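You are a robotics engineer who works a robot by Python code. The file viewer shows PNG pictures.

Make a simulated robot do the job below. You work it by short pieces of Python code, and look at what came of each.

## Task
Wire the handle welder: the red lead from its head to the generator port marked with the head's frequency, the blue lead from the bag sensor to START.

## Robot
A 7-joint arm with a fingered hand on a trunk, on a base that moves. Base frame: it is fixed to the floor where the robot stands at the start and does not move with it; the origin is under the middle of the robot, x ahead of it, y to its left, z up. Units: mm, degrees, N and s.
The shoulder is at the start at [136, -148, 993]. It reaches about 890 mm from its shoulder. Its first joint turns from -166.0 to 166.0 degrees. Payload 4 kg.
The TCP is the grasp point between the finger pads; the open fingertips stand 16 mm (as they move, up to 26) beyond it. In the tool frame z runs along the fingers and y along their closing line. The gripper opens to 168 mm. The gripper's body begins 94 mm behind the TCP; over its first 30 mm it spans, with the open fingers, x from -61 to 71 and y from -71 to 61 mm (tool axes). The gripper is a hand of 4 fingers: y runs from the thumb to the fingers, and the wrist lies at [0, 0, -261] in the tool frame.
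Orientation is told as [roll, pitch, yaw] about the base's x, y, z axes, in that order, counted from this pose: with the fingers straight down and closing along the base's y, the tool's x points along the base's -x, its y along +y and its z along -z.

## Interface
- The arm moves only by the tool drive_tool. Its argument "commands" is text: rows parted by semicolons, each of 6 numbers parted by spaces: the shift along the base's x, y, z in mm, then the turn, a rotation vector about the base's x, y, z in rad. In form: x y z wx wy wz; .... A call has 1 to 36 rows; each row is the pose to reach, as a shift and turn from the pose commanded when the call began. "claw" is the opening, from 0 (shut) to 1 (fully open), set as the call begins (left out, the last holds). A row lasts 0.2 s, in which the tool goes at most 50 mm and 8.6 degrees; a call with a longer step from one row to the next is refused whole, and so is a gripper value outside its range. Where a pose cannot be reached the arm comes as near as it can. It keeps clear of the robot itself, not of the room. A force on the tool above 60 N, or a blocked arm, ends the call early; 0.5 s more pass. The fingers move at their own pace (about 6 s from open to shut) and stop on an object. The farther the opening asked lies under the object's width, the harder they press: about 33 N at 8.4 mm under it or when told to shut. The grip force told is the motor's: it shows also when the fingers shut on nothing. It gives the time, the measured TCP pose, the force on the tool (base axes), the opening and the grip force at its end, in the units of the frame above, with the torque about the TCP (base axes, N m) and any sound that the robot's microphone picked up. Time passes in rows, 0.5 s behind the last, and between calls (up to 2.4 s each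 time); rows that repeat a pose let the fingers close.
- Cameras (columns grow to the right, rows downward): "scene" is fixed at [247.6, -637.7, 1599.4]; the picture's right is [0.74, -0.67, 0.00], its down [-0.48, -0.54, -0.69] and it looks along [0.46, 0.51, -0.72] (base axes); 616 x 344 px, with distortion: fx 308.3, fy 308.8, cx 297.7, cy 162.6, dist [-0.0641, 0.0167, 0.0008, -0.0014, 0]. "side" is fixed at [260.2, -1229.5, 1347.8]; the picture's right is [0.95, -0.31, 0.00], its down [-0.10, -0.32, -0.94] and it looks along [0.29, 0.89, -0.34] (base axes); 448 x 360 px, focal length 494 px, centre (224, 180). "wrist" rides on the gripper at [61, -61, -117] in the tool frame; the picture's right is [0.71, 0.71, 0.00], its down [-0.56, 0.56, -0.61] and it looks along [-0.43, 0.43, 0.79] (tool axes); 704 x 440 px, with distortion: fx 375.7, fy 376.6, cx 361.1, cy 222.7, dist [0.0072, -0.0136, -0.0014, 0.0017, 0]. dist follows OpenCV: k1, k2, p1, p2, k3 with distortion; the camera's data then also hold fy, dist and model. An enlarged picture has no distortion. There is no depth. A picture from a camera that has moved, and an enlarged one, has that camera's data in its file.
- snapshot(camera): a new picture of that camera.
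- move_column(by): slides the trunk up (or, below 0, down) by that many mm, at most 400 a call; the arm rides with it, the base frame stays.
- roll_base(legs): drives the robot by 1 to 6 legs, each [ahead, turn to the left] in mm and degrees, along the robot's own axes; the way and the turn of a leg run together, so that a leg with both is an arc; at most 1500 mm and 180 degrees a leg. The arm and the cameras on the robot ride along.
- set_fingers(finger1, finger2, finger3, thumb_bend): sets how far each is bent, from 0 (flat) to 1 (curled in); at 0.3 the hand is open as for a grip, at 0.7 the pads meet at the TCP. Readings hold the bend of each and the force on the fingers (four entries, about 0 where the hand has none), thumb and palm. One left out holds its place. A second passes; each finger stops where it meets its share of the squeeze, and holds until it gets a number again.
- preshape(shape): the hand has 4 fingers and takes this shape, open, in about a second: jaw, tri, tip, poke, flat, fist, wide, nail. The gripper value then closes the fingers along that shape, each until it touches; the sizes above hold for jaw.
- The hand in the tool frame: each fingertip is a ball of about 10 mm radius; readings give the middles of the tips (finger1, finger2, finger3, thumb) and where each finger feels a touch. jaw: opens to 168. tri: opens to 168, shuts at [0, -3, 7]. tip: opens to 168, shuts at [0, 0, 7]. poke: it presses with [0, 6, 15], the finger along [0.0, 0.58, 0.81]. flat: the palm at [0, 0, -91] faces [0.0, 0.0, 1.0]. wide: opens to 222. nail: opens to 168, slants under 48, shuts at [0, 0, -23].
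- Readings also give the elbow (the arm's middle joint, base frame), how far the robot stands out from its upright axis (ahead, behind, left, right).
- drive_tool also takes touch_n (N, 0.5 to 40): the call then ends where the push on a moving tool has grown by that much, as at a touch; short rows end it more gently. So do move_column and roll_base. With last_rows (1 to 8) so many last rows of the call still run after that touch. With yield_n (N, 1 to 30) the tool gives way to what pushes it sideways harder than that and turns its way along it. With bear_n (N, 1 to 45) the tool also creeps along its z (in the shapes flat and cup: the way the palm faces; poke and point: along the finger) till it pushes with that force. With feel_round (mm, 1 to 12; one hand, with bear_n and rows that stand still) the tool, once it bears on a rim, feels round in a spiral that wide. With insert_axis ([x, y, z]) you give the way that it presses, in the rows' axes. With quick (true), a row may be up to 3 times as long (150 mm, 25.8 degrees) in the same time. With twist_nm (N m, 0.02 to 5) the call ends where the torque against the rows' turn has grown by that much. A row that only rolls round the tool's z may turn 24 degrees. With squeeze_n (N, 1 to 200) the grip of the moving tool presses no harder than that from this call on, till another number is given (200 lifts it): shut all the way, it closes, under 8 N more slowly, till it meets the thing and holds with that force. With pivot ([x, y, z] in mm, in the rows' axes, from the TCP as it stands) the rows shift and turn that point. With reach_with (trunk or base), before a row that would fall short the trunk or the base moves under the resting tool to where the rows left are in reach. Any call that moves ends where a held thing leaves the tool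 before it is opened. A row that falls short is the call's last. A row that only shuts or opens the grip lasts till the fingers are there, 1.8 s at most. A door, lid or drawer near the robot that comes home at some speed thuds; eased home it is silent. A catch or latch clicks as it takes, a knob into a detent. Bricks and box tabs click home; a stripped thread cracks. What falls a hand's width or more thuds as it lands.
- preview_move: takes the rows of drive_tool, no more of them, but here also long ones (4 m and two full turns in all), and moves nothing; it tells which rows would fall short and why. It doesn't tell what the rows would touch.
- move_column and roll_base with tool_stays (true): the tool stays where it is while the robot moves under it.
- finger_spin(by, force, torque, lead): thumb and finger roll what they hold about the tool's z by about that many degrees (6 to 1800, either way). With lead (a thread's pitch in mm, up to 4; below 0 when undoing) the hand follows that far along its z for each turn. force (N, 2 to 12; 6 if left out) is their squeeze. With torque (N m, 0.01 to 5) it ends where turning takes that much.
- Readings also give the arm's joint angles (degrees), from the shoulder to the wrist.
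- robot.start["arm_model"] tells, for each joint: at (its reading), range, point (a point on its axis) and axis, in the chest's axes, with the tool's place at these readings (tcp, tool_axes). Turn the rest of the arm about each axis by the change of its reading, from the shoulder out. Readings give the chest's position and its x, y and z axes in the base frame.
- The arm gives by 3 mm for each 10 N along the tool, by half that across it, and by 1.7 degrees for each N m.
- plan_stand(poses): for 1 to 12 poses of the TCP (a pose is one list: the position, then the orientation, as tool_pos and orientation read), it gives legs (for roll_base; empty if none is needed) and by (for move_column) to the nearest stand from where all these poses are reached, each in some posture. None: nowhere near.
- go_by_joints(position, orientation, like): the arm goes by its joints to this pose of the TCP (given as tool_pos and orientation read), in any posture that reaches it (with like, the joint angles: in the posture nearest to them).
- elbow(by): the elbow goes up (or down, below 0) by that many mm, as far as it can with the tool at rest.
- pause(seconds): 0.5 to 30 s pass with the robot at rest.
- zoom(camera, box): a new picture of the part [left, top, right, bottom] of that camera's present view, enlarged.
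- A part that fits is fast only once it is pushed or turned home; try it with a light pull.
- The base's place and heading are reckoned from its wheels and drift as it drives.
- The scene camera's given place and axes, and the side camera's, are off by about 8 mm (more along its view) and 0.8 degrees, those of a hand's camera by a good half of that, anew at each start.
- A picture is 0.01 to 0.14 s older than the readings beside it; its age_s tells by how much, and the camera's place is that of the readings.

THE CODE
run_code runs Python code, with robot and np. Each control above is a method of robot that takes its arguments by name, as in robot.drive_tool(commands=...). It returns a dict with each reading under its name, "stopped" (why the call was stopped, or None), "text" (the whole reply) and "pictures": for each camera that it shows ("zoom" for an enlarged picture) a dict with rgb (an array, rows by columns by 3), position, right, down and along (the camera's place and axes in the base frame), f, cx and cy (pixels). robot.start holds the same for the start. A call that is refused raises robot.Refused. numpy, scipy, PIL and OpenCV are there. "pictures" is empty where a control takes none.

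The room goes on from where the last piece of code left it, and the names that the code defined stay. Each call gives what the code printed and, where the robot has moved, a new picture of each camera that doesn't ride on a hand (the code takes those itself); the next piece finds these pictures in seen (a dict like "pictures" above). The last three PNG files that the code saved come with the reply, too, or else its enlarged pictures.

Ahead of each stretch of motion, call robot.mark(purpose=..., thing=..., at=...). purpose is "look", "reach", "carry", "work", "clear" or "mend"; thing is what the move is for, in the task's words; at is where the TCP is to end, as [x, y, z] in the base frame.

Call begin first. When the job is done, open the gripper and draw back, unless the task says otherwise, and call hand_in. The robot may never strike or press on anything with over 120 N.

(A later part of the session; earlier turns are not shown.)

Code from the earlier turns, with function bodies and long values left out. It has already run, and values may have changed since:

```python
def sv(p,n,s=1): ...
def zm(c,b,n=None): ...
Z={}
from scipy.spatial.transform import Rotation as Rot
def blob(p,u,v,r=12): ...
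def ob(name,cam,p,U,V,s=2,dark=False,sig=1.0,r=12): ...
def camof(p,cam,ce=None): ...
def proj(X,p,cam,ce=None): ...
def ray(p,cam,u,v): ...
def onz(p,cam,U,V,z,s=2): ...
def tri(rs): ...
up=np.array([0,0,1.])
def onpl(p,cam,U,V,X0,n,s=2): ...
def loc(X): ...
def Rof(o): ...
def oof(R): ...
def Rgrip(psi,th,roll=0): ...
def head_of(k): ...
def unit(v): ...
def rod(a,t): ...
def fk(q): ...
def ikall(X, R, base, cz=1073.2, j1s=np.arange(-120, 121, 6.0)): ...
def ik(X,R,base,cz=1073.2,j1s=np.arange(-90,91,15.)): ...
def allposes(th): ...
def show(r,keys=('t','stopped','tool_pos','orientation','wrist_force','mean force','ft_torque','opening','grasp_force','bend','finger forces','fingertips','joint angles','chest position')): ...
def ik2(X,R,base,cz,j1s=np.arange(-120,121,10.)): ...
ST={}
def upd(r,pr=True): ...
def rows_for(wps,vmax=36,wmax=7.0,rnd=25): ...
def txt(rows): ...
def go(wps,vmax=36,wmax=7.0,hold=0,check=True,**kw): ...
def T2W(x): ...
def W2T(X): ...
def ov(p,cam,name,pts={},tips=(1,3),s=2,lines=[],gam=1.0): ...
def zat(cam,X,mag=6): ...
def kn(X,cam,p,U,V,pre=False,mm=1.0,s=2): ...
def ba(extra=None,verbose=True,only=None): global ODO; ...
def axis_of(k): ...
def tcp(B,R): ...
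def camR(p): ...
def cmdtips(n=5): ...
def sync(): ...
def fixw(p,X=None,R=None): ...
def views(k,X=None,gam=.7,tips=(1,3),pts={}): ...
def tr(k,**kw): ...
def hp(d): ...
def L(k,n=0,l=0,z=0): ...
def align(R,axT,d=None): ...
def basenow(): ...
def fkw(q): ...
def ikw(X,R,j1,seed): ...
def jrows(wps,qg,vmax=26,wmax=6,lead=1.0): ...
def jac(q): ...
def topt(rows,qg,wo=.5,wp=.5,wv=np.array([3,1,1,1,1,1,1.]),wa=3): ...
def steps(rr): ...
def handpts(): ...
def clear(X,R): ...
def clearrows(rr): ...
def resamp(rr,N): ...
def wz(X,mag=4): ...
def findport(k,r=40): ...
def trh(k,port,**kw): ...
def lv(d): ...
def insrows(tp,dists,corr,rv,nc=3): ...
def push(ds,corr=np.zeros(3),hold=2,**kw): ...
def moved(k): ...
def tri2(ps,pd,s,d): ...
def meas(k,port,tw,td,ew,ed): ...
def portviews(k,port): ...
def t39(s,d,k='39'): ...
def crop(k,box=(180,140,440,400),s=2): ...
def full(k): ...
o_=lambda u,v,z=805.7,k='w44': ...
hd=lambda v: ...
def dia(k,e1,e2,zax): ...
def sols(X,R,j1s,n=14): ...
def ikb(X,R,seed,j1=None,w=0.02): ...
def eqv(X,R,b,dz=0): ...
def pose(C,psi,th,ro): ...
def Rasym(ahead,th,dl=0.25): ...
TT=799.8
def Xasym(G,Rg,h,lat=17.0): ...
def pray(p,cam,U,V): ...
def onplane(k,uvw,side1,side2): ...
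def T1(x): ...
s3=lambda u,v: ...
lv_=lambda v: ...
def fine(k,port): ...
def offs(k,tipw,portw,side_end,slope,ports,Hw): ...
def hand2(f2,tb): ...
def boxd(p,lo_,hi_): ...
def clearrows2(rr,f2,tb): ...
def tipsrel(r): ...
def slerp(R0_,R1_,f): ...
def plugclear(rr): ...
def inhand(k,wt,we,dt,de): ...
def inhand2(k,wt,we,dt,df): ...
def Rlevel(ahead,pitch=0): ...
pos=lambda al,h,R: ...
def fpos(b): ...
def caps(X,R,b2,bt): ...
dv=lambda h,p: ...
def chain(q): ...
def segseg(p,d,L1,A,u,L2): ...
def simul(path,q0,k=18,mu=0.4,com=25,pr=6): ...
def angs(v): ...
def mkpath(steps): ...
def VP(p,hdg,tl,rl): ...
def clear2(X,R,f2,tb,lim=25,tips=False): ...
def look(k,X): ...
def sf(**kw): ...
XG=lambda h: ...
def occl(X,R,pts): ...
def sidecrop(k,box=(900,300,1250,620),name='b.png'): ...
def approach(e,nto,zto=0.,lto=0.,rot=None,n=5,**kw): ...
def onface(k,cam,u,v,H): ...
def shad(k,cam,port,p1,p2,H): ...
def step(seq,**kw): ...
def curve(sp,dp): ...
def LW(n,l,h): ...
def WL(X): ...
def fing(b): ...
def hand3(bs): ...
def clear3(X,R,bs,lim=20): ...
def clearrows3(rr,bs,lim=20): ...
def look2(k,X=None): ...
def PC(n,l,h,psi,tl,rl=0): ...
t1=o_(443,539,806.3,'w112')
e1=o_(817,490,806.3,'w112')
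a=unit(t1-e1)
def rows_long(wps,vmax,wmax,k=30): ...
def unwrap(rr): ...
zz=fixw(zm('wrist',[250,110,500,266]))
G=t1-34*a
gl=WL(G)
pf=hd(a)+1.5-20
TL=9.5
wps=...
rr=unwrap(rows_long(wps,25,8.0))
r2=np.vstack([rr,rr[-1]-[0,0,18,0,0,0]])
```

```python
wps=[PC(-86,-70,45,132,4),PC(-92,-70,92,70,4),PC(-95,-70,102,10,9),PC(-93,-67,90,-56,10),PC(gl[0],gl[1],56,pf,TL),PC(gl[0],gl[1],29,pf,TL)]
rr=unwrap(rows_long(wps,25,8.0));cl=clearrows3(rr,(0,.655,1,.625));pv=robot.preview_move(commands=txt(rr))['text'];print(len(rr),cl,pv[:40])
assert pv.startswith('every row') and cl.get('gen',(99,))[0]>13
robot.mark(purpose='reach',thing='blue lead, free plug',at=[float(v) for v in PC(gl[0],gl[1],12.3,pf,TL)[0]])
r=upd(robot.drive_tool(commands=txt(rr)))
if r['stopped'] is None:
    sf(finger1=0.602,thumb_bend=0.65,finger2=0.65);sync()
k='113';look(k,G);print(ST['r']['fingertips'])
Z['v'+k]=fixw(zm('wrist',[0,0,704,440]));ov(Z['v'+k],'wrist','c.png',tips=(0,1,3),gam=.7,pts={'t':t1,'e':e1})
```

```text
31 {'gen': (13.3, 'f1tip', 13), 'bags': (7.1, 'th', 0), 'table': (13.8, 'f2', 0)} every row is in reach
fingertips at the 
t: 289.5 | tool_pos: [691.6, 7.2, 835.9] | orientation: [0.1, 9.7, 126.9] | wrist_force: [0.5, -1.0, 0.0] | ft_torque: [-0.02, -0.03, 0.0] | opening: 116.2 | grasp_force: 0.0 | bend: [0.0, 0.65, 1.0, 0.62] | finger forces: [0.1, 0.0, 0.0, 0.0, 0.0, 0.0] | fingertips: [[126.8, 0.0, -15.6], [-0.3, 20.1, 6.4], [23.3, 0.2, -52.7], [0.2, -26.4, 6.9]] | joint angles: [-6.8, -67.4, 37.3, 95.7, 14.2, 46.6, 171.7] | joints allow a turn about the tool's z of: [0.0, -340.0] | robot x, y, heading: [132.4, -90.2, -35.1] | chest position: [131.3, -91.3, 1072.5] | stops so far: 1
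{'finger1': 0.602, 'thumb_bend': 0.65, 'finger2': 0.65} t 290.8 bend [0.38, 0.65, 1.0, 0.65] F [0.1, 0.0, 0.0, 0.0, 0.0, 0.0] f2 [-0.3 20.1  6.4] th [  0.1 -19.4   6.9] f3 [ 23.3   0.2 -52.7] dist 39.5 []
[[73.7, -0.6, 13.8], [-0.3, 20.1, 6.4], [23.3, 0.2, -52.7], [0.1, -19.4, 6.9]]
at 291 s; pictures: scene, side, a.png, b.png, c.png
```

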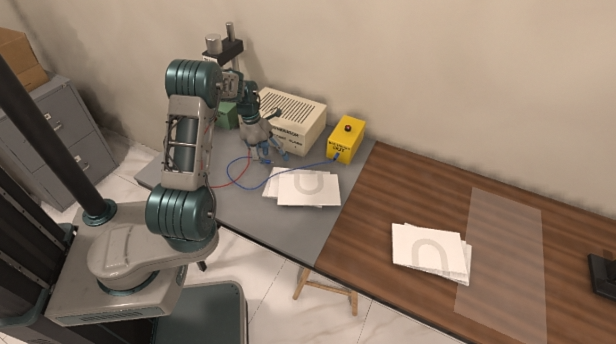

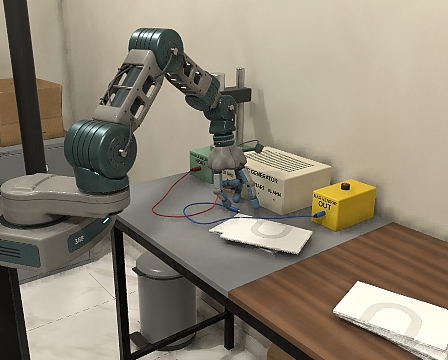

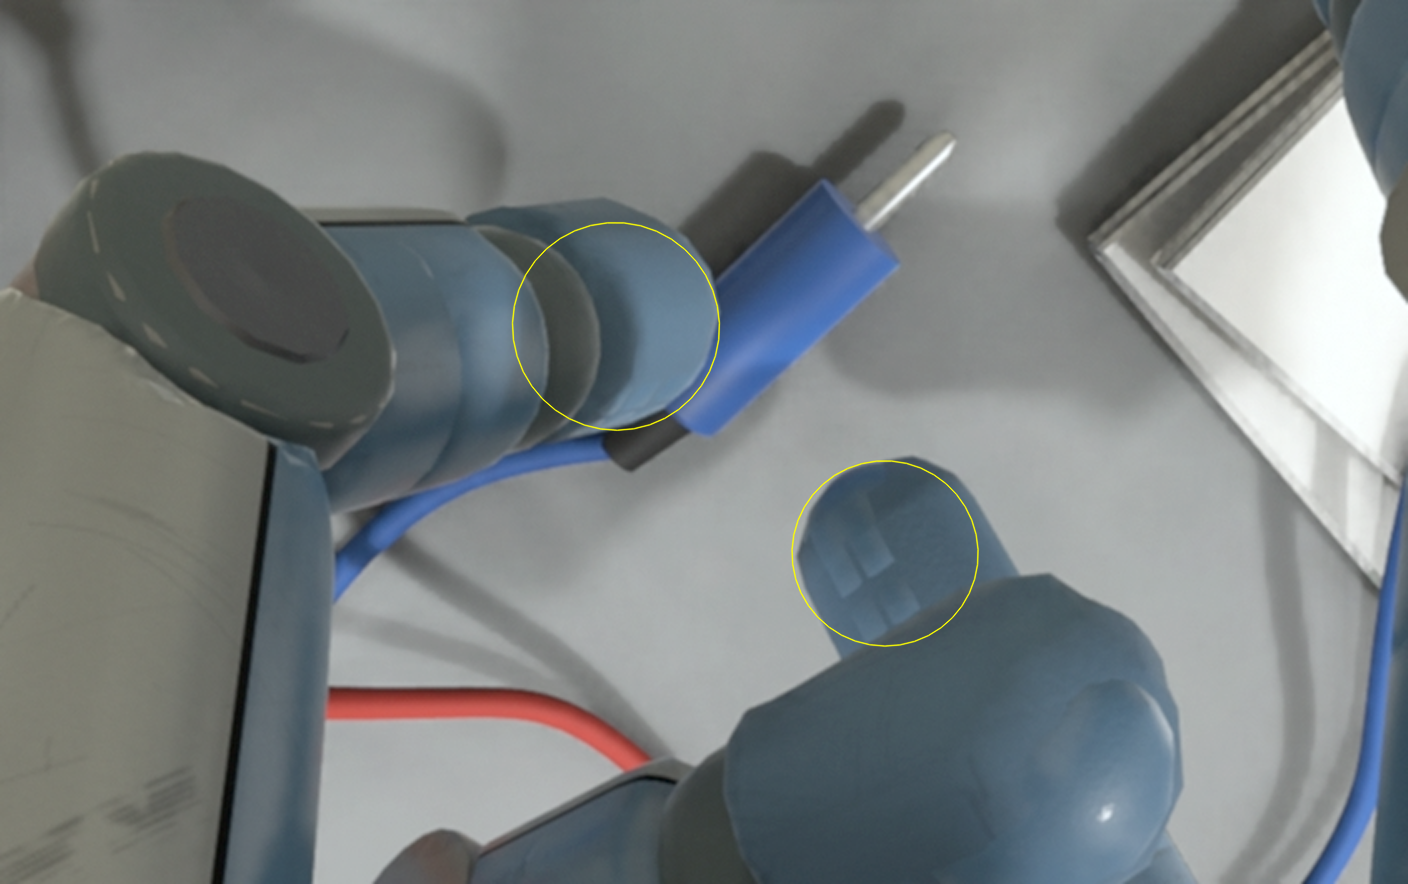

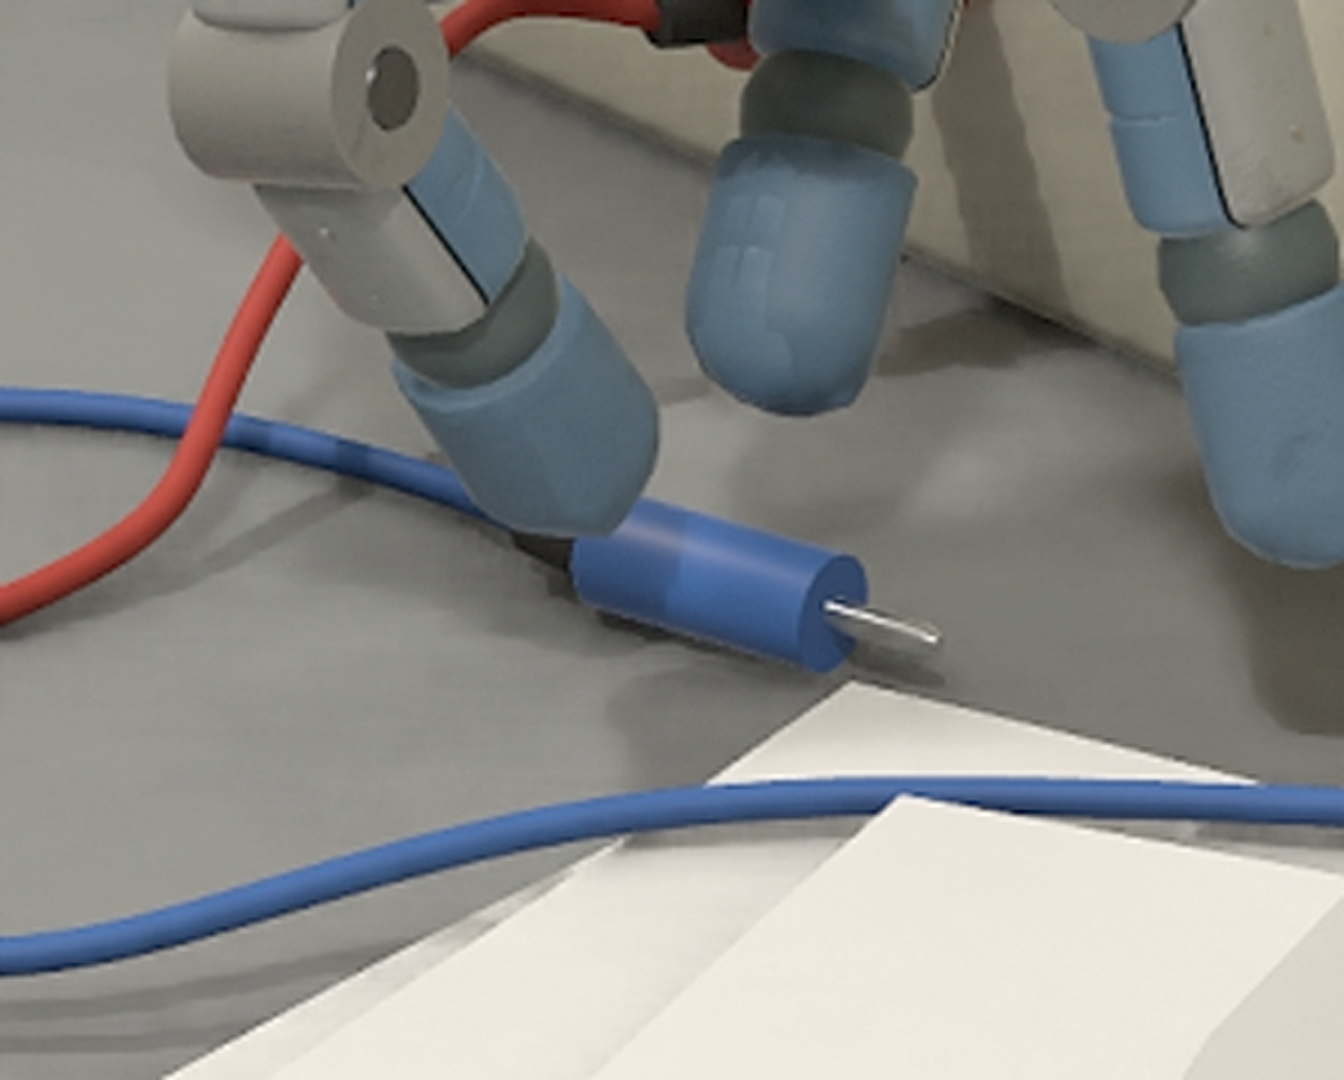

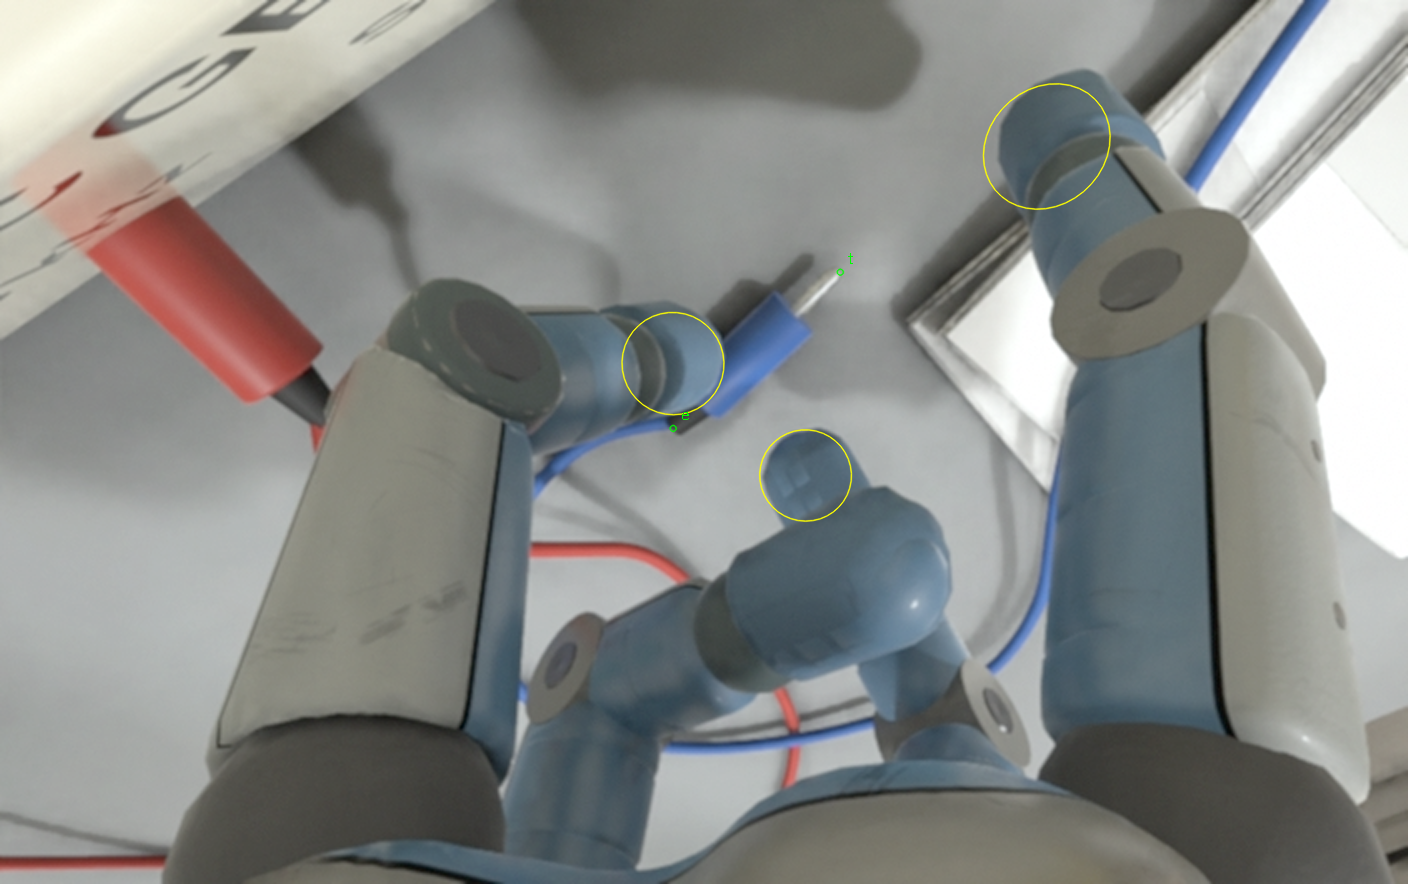

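```python
r=robot.snapshot(camera='wrist');print(r['text'][:900])
if 'fingertips' in r: ST['r']=r
k='114';look(k,G)
t2=o_(952,137,TT+6.5,'w113');e2=o_(617,452,TT+6.5,'w113');print(WL(t2),WL(e2),hd(t2-e2),np.linalg.norm(t2-e2))
ov(Z['w'+k],'wrist','a.png',tips=(0,1,3),gam=.75)
```

```text
taken
[-77.24 -94.45   6.5 ] [-91.28 -43.72   6.5 ] -54.52721990538762 52.633646075660266
at 291 s; pictures: b.png, c.png, a.png
```

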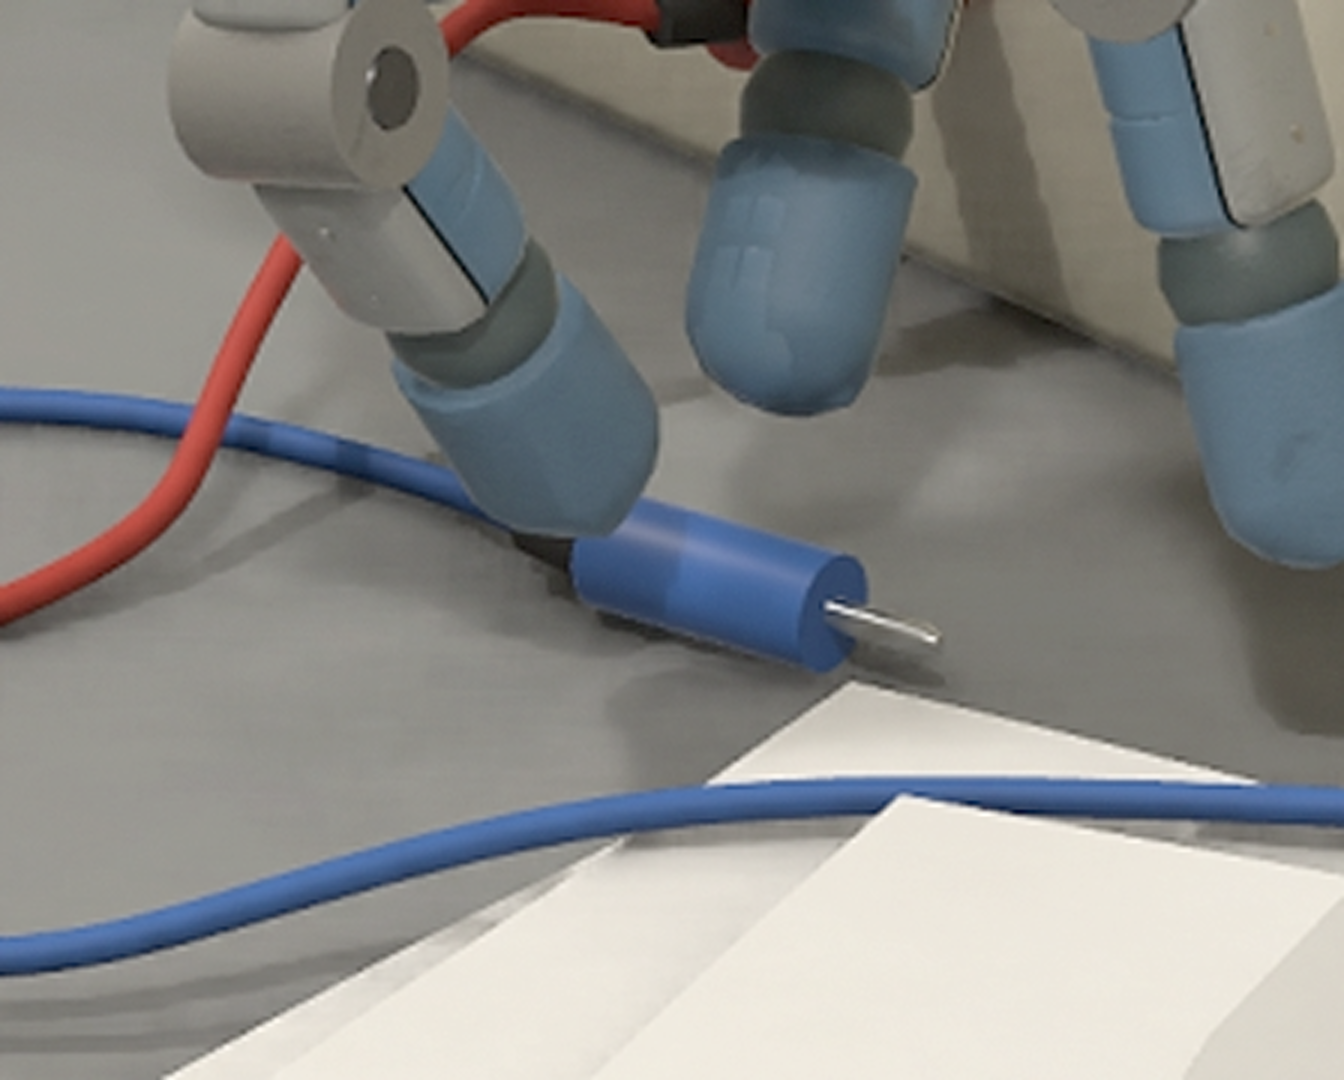

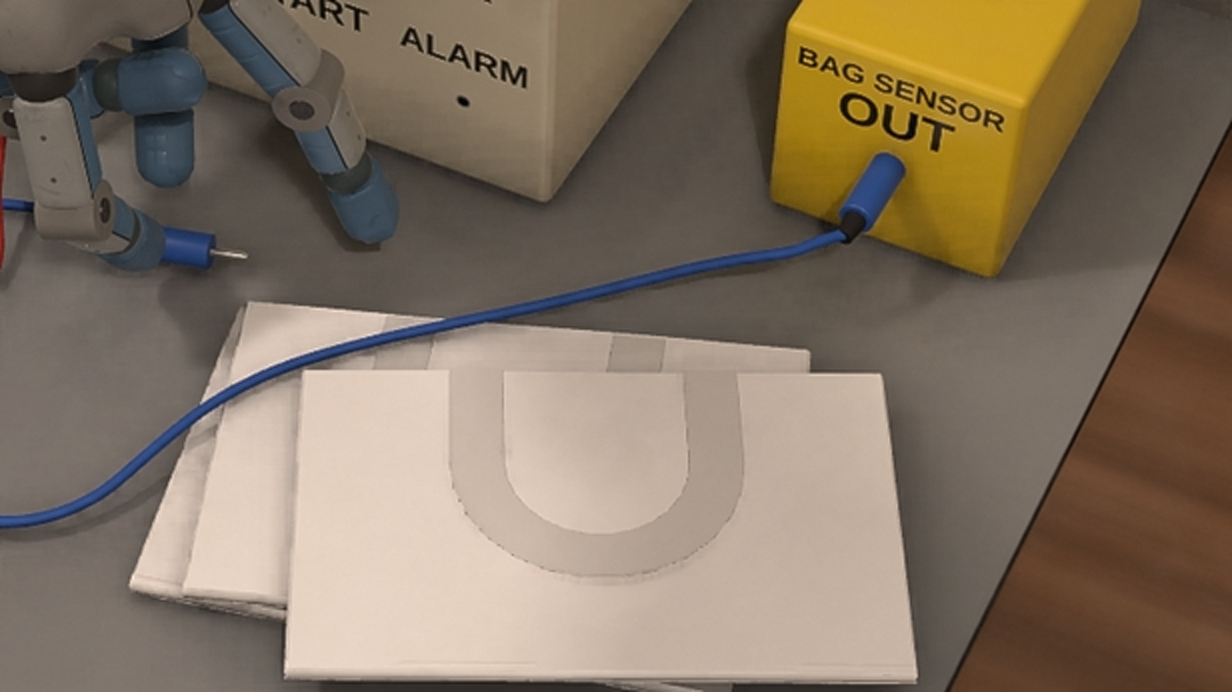

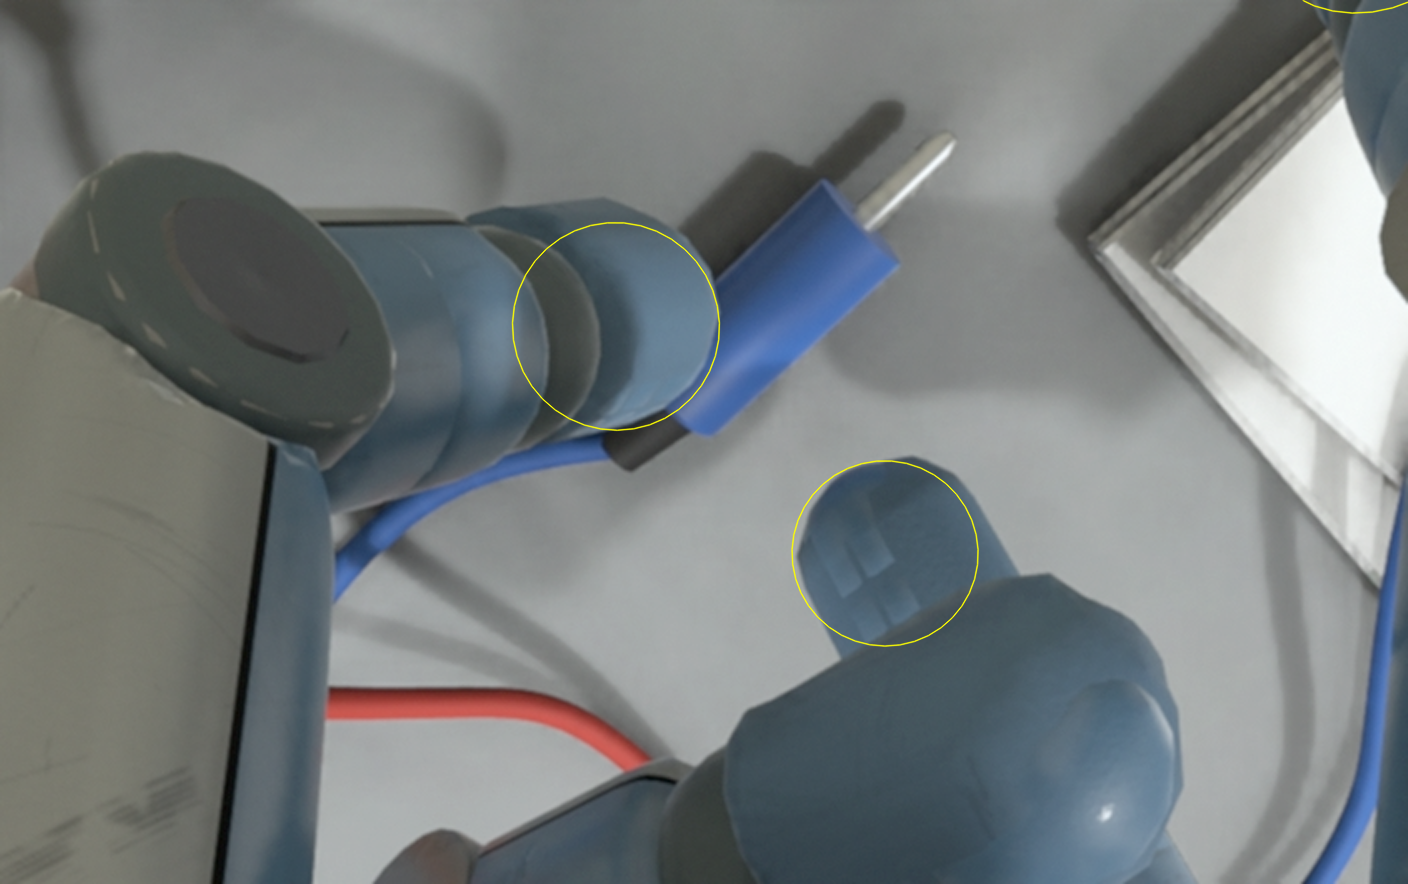

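```python
t1=(t1+2*t2)/3;e1=(e1+2*e2)/3;a=unit(t1-e1);t=np.cross(up,a);G=t1-34*a;gl=WL(G)
Xt,Rt=PC(gl[0],gl[1],20,pf,TL);dX=Xt-ST['X'];print(dX)
r=upd(robot.drive_tool(commands=txt([np.r_[dX*s,0,0,0] for s in (.1,.3,.55,.8,1)])));sync()
def tips3(r):
    for i in (0,1,3):
        B=np.array(r['tool_pos'])+ST['R']@np.array(r['fingertips'][i]);B2=T2W(np.array(r['fingertips'][i]))
        print(i,np.round([(B-G)@a,(B-G)@t,B[2]-TT],1),np.round([(B2-G)@a,(B2-G)@t,B2[2]-TT],1))
tips3(r)
k='115';look(k,G+10*a);ov(Z['w'+k],'wrist','a.png',tips=(0,1,3),gam=.75)
Z['s'+k]=zat('scene',G+15*a,10);ov(Z['s'+k],'scene','c.png',tips=(),gam=.75)
```

```text
[ 0.18 -0.13 -8.76]
t: 292.3 | tool_pos: [690.9, 8.2, 827.4] | orientation: [0.1, 9.7, 126.9] | wrist_force: [0.8, 0.6, -0.1] | ft_torque: [-0.02, 0.0, 0.0] | opening: 25.6 | grasp_force: 0.1 | bend: [0.57, 0.65, 1.0, 0.65] | finger forces: [0.0, 0.0, 0.0, 0.0, 0.0, 0.0] | fingertips: [[35.2, -0.3, 9.4], [-0.3, 20.1, 6.4], [23.3, 0.2, -52.7], [0.1, -19.4, 6.9]] | joint angles: [-6.8, -67.3, 38.3, 95.8, 13.9, 45.6, 172.0] | joints allow a turn about the tool's z of: [0.0, -340.0] | robot x, y, heading: [132.4, -90.2, -35.1] | chest position: [131.3, -91.3, 1072.5] | stops so far: 1
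0 [34.2  1.7 24.3] [35.   1.3 23.5]
1 [ -0.7 -19.6  21.3] [  0.  -20.   20.5]
3 [-1.2 19.9 20.8] [-0.5 19.5 20. ]
at 292 s; pictures: scene, side, b.png, a.png, c.png
```

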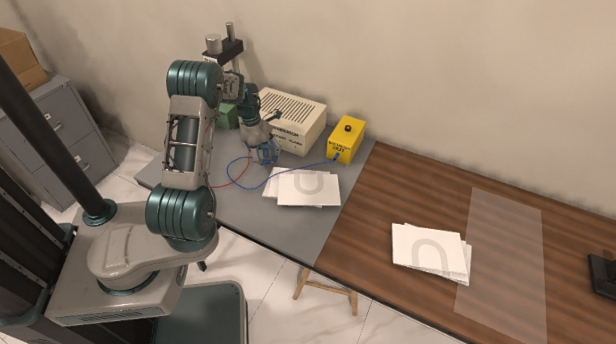

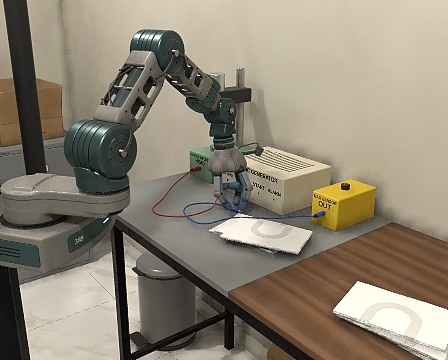

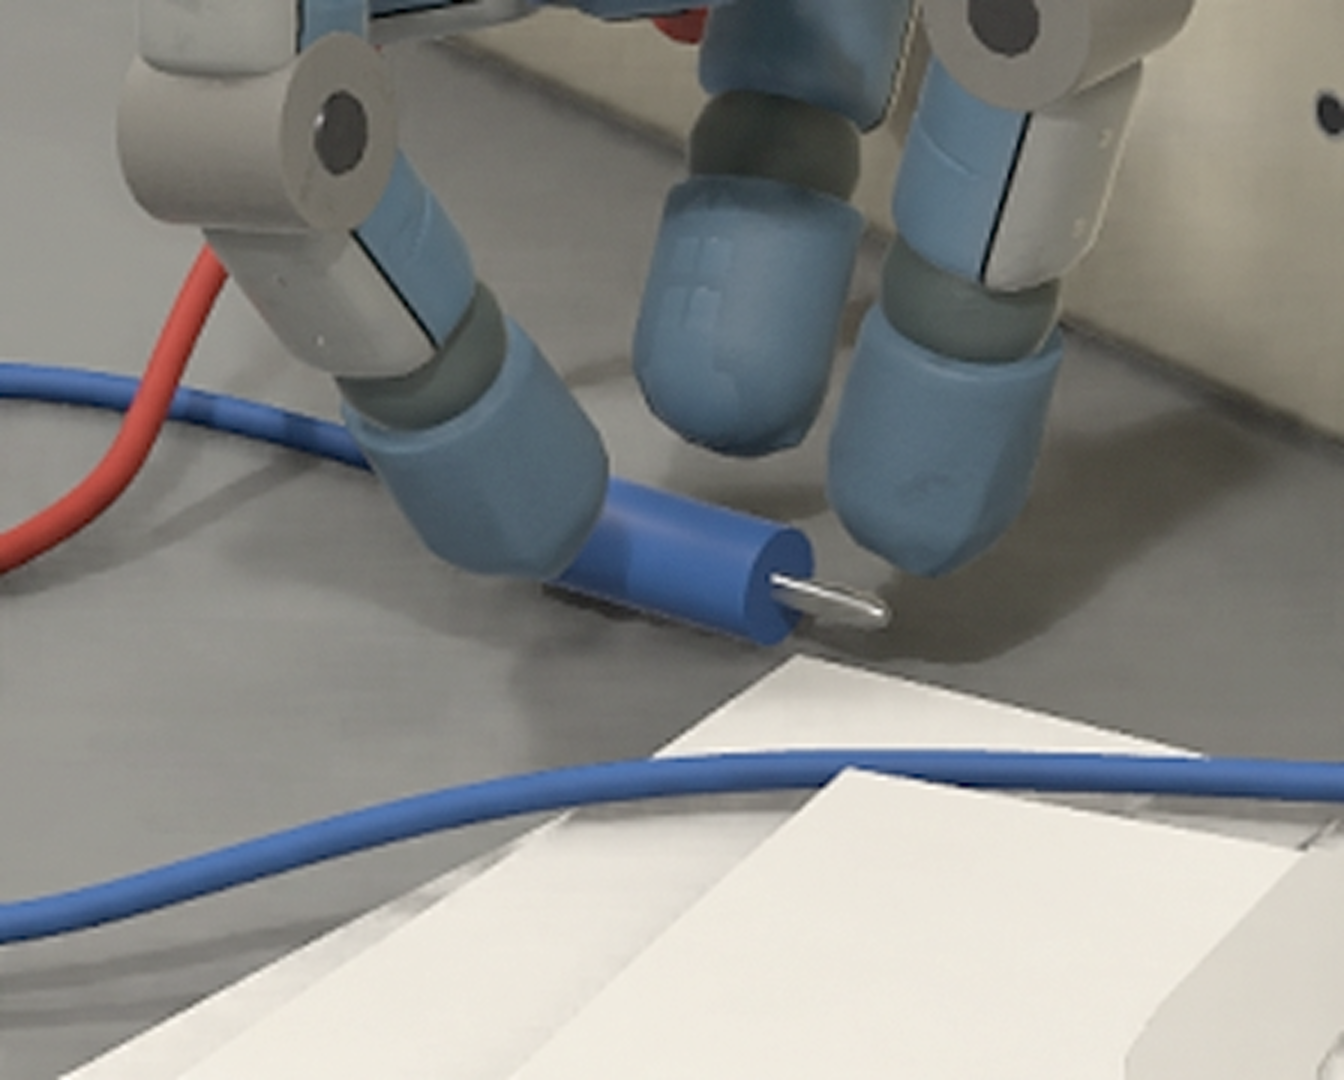

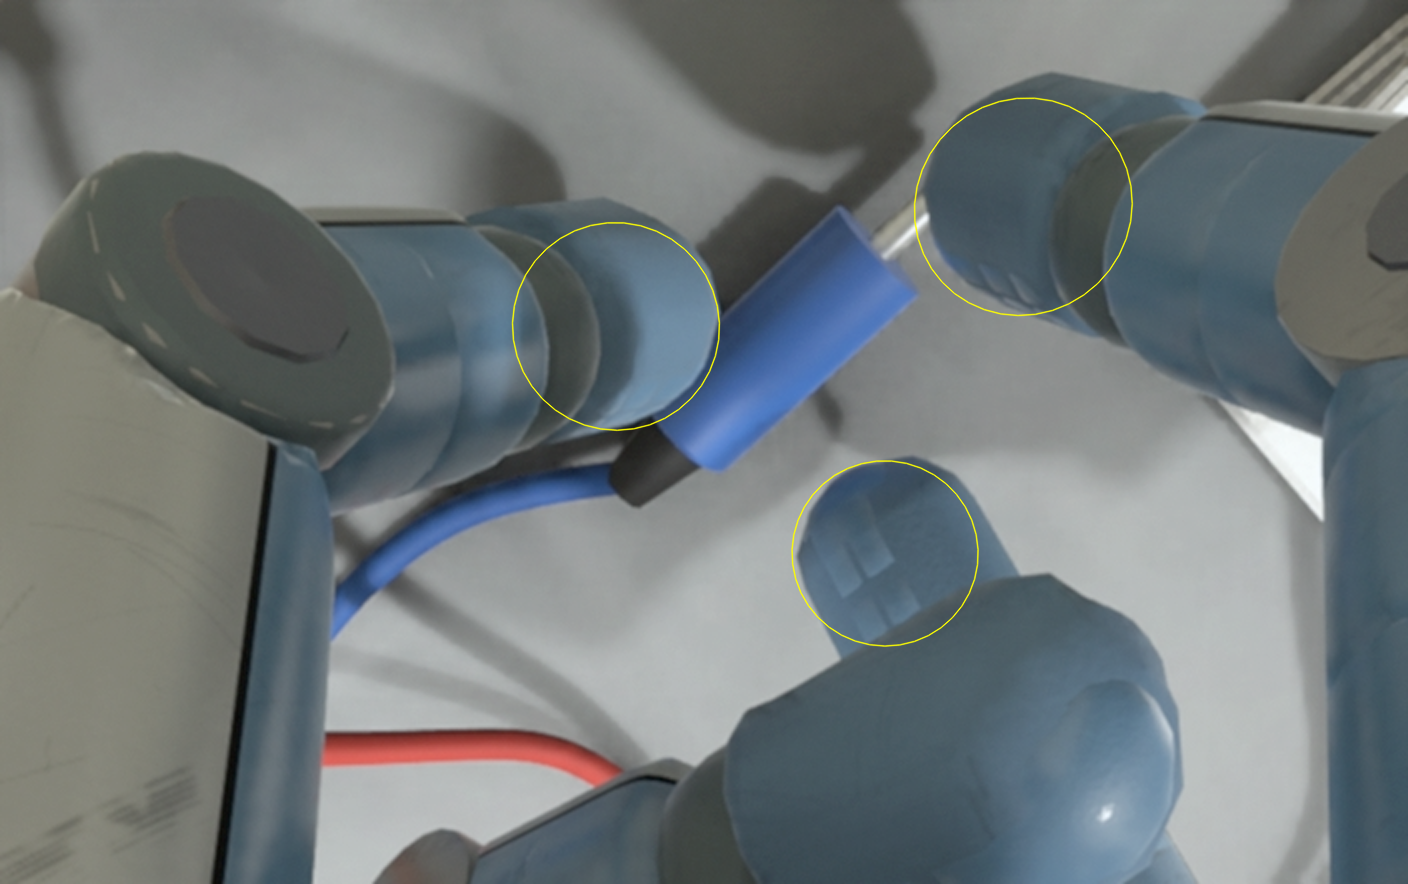

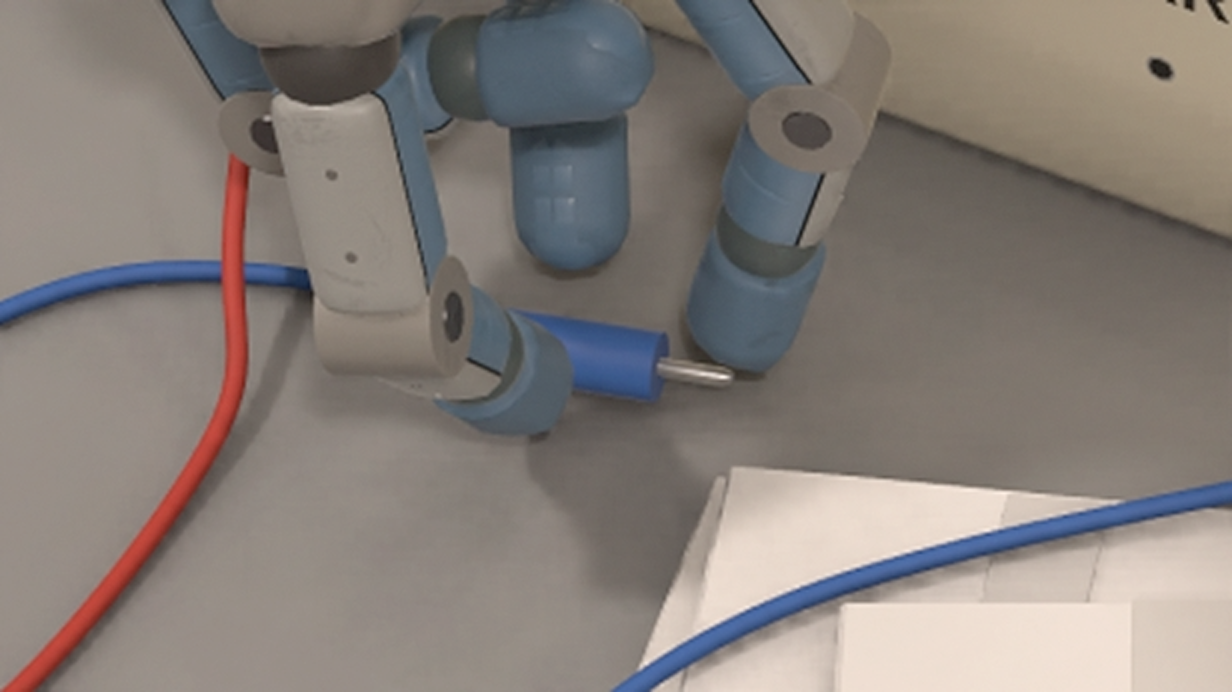

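```python
Rn=Rgrip(20+pf+0.3,8.5,0);rv=Rot.from_matrix(Rn@ST['R'].T).as_rotvec();w_=ST['R']@np.array([0,0,7.])
rows=[]
for u_,dz in ((.5,-.3),(1,-1),(1,-2.2),(1,-3.6),(1,-5),(1,-6.2),(1,-7.3),(1,-8.1)):
    rows.append(np.r_[u_*(-1.0*a-0.7*t)+dz*up+w_-Rot.from_rotvec(rv*u_).apply(w_),rv*u_])
pv=robot.preview_move(commands=txt(rows))['text'];print(pv[:60]);assert pv.startswith('every row')
r=upd(robot.drive_tool(commands=txt(rows),touch_n=3));sync();tips3(r)
def look3(k):
    look(k,G+10*a);ov(Z['w'+k],'wrist','a.png',tips=(0,1,3),gam=.75)
    Z['s'+k]=zat('scene',G+15*a,10);ov(Z['s'+k],'scene','c.png',tips=(),gam=.75)
look3('116')
```

```text
every row is in reach
fingertips at the last pose, as now be
t: 294.3 | tool_pos: [689.5, 7.6, 819.5] | orientation: [0.2, 8.4, 127.0] | wrist_force: [-0.1, 0.5, 0.6] | ft_torque: [-0.02, -0.01, 0.01] | opening: 21.4 | grasp_force: 0.3 | bend: [0.6, 0.65, 1.0, 0.65] | finger forces: [0.4, 0.0, 0.0, 0.0, 0.0, 0.0] | fingertips: [[29.8, 0.0, 6.2], [-0.3, 20.1, 6.4], [23.3, 0.2, -52.7], [0.1, -19.4, 6.9]] | touch: [[31.7, 1.0, 18.0], -, -, -] | joint angles: [-8.2, -64.5, 38.2, 97.5, 11.7, 43.9, 172.4] | joints allow a turn about the tool's z of: [0.0, -340.0] | robot x, y, heading: [132.4, -90.2, -35.1] | chest position: [131.3, -91.3, 1072.2] | stops so far: 1
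0 [28.  -0.2 17.9] [28.3  0.3 16.9]
1 [ -1.2 -21.1  13.4] [ -0.9 -20.6  12.4]
3 [-1.8 18.4 12.8] [-1.5 18.9 11.8]
at 294 s; pictures: scene, side, b.png, a.png, c.png
```

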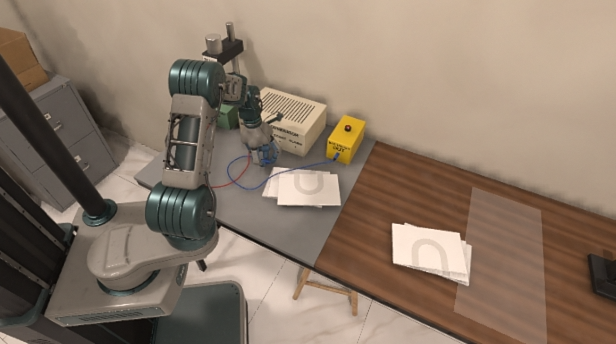

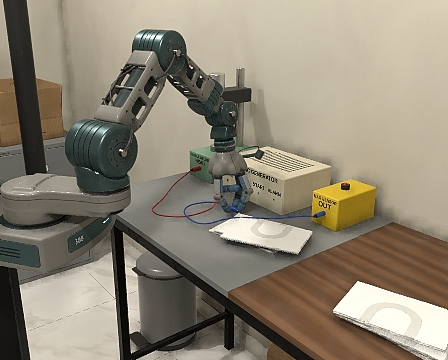

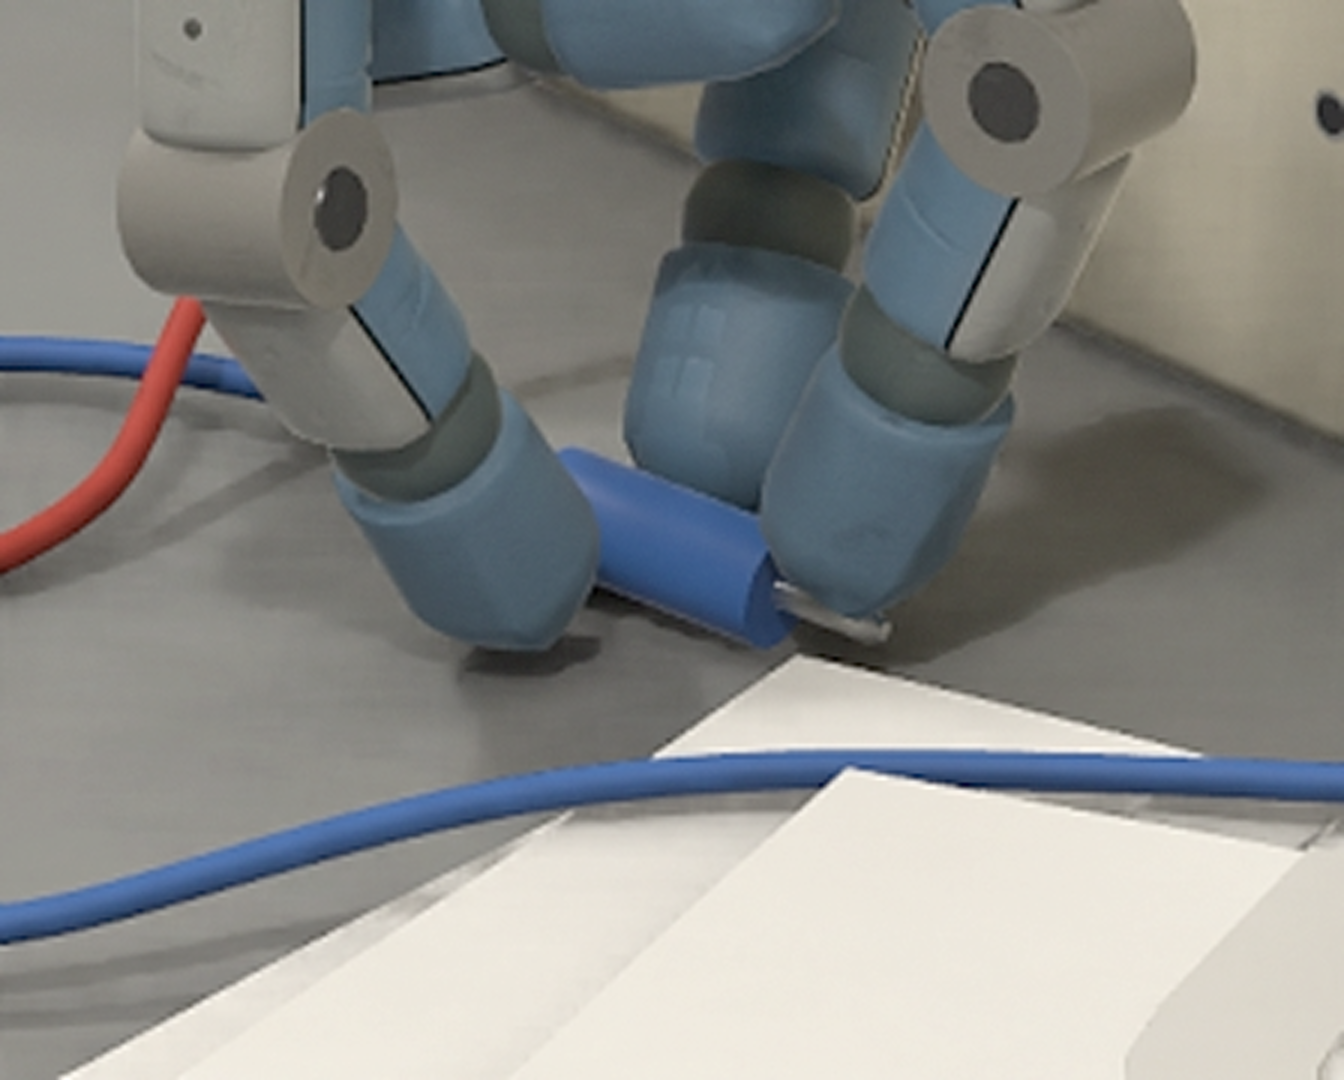

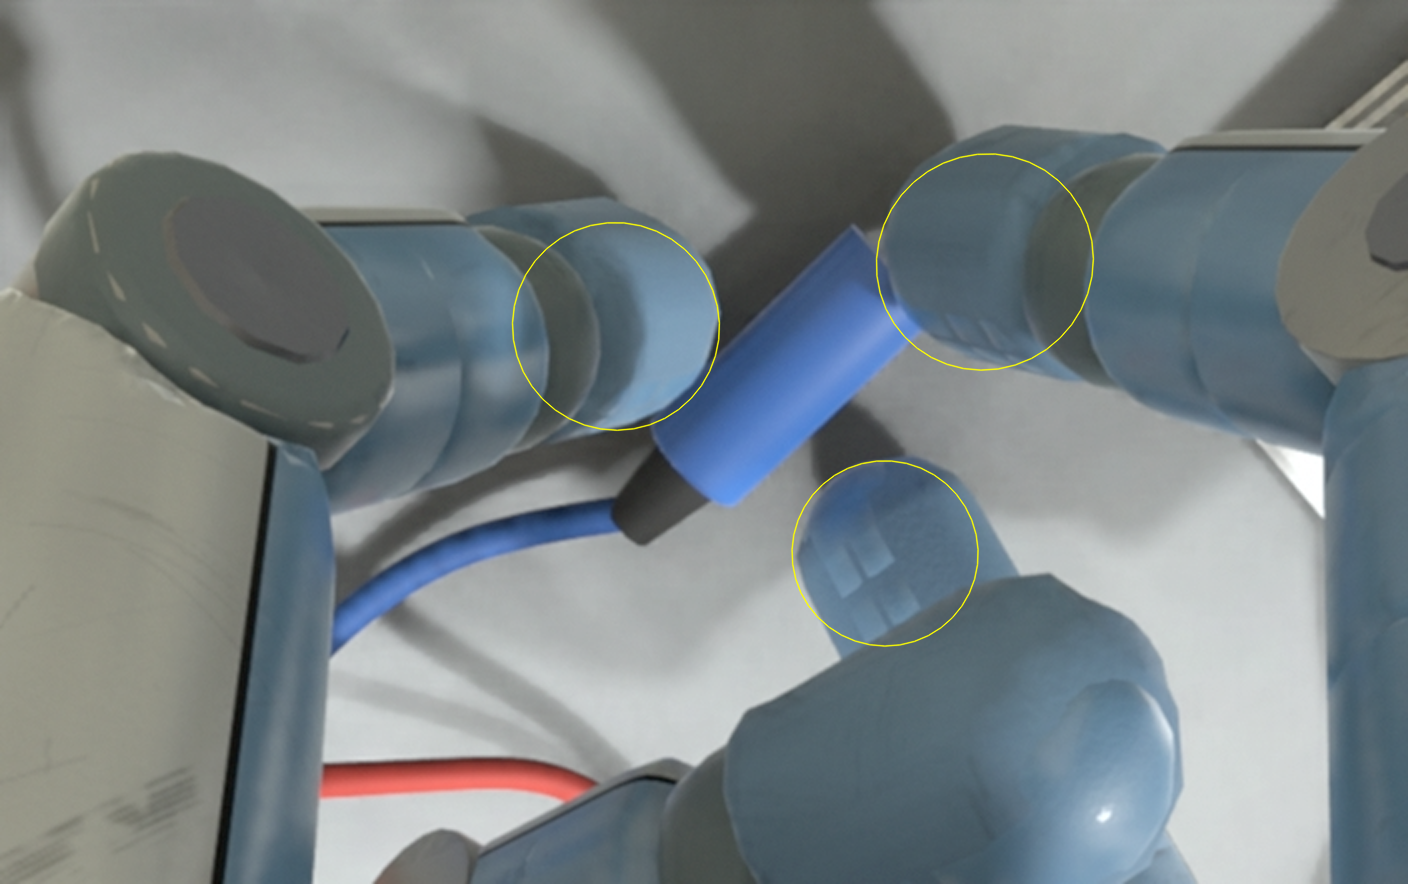

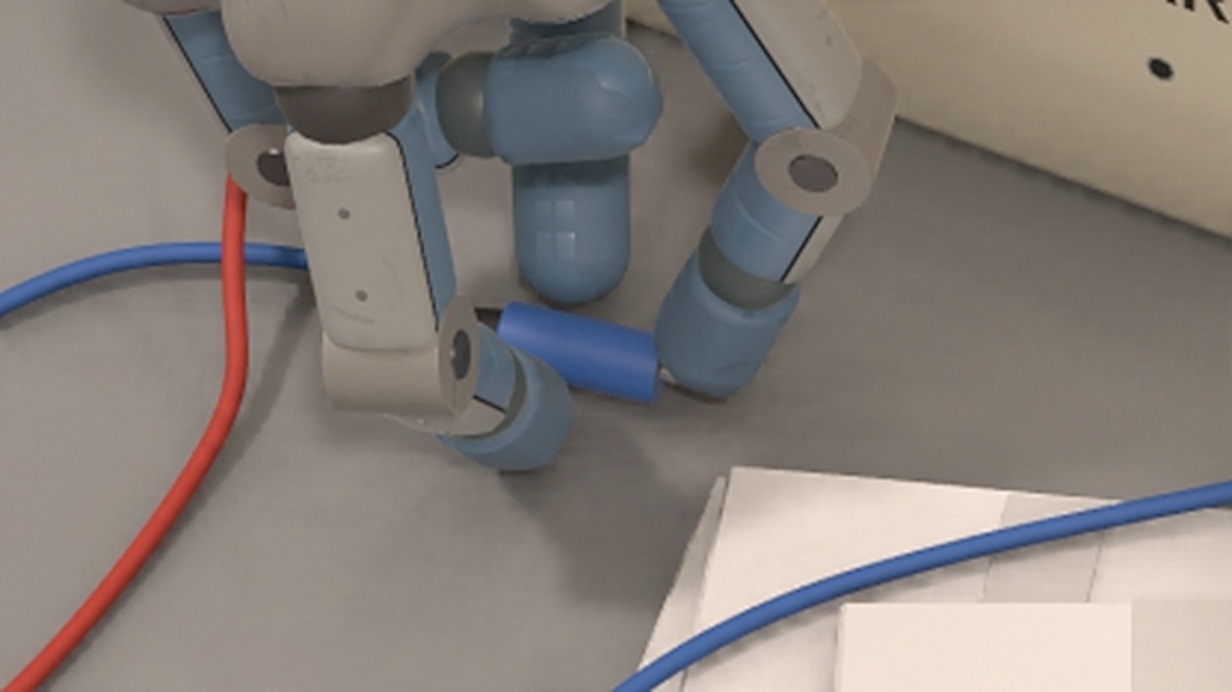

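```python
d_=0.3*a+0.4*t-1.6*up
r=upd(robot.drive_tool(commands=txt([np.r_[d_*s,0,0,0] for s in (.4,.75,1)]),touch_n=3));sync();tips3(r)
look3('117')
```

```text
t: 295.4 | tool_pos: [690.2, 8.0, 817.0] | orientation: [0.1, 8.4, 127.0] | wrist_force: [-0.6, -0.5, 3.1] | ft_torque: [-0.05, 0.02, 0.02] | opening: 20.9 | grasp_force: 1.4 | bend: [0.6, 0.65, 1.0, 0.65] | finger forces: [0.5, 1.0, 0.0, 0.0, 0.5, 0.0] | fingertips: [[30.1, -0.2, 7.1], [-0.3, 20.1, 6.4], [23.3, 0.2, -52.7], [0.2, -20.3, 5.4]] | touch: [[29.5, 1.4, 16.1], [-5.6, 21.2, 18.4], -, [-5.9, -21.3, 18.5]] | joint angles: [-8.3, -64.4, 38.5, 97.3, 11.7, 43.7, 172.4] | joints allow a turn about the tool's z of: [0.0, -340.0] | robot x, y, heading: [132.4, -90.2, -35.1] | chest position: [131.2, -91.4, 1072.2] | stops so far: 1
0 [28.5  0.8 14.6] [28.5  0.6 14.4]
1 [ -1.1 -20.3  10.9] [ -1.1 -20.5  10.7]
3 [-1.8 20.1 11.9] [-1.8 19.9 11.7]
at 296 s; pictures: scene, side, b.png, a.png, c.png
```

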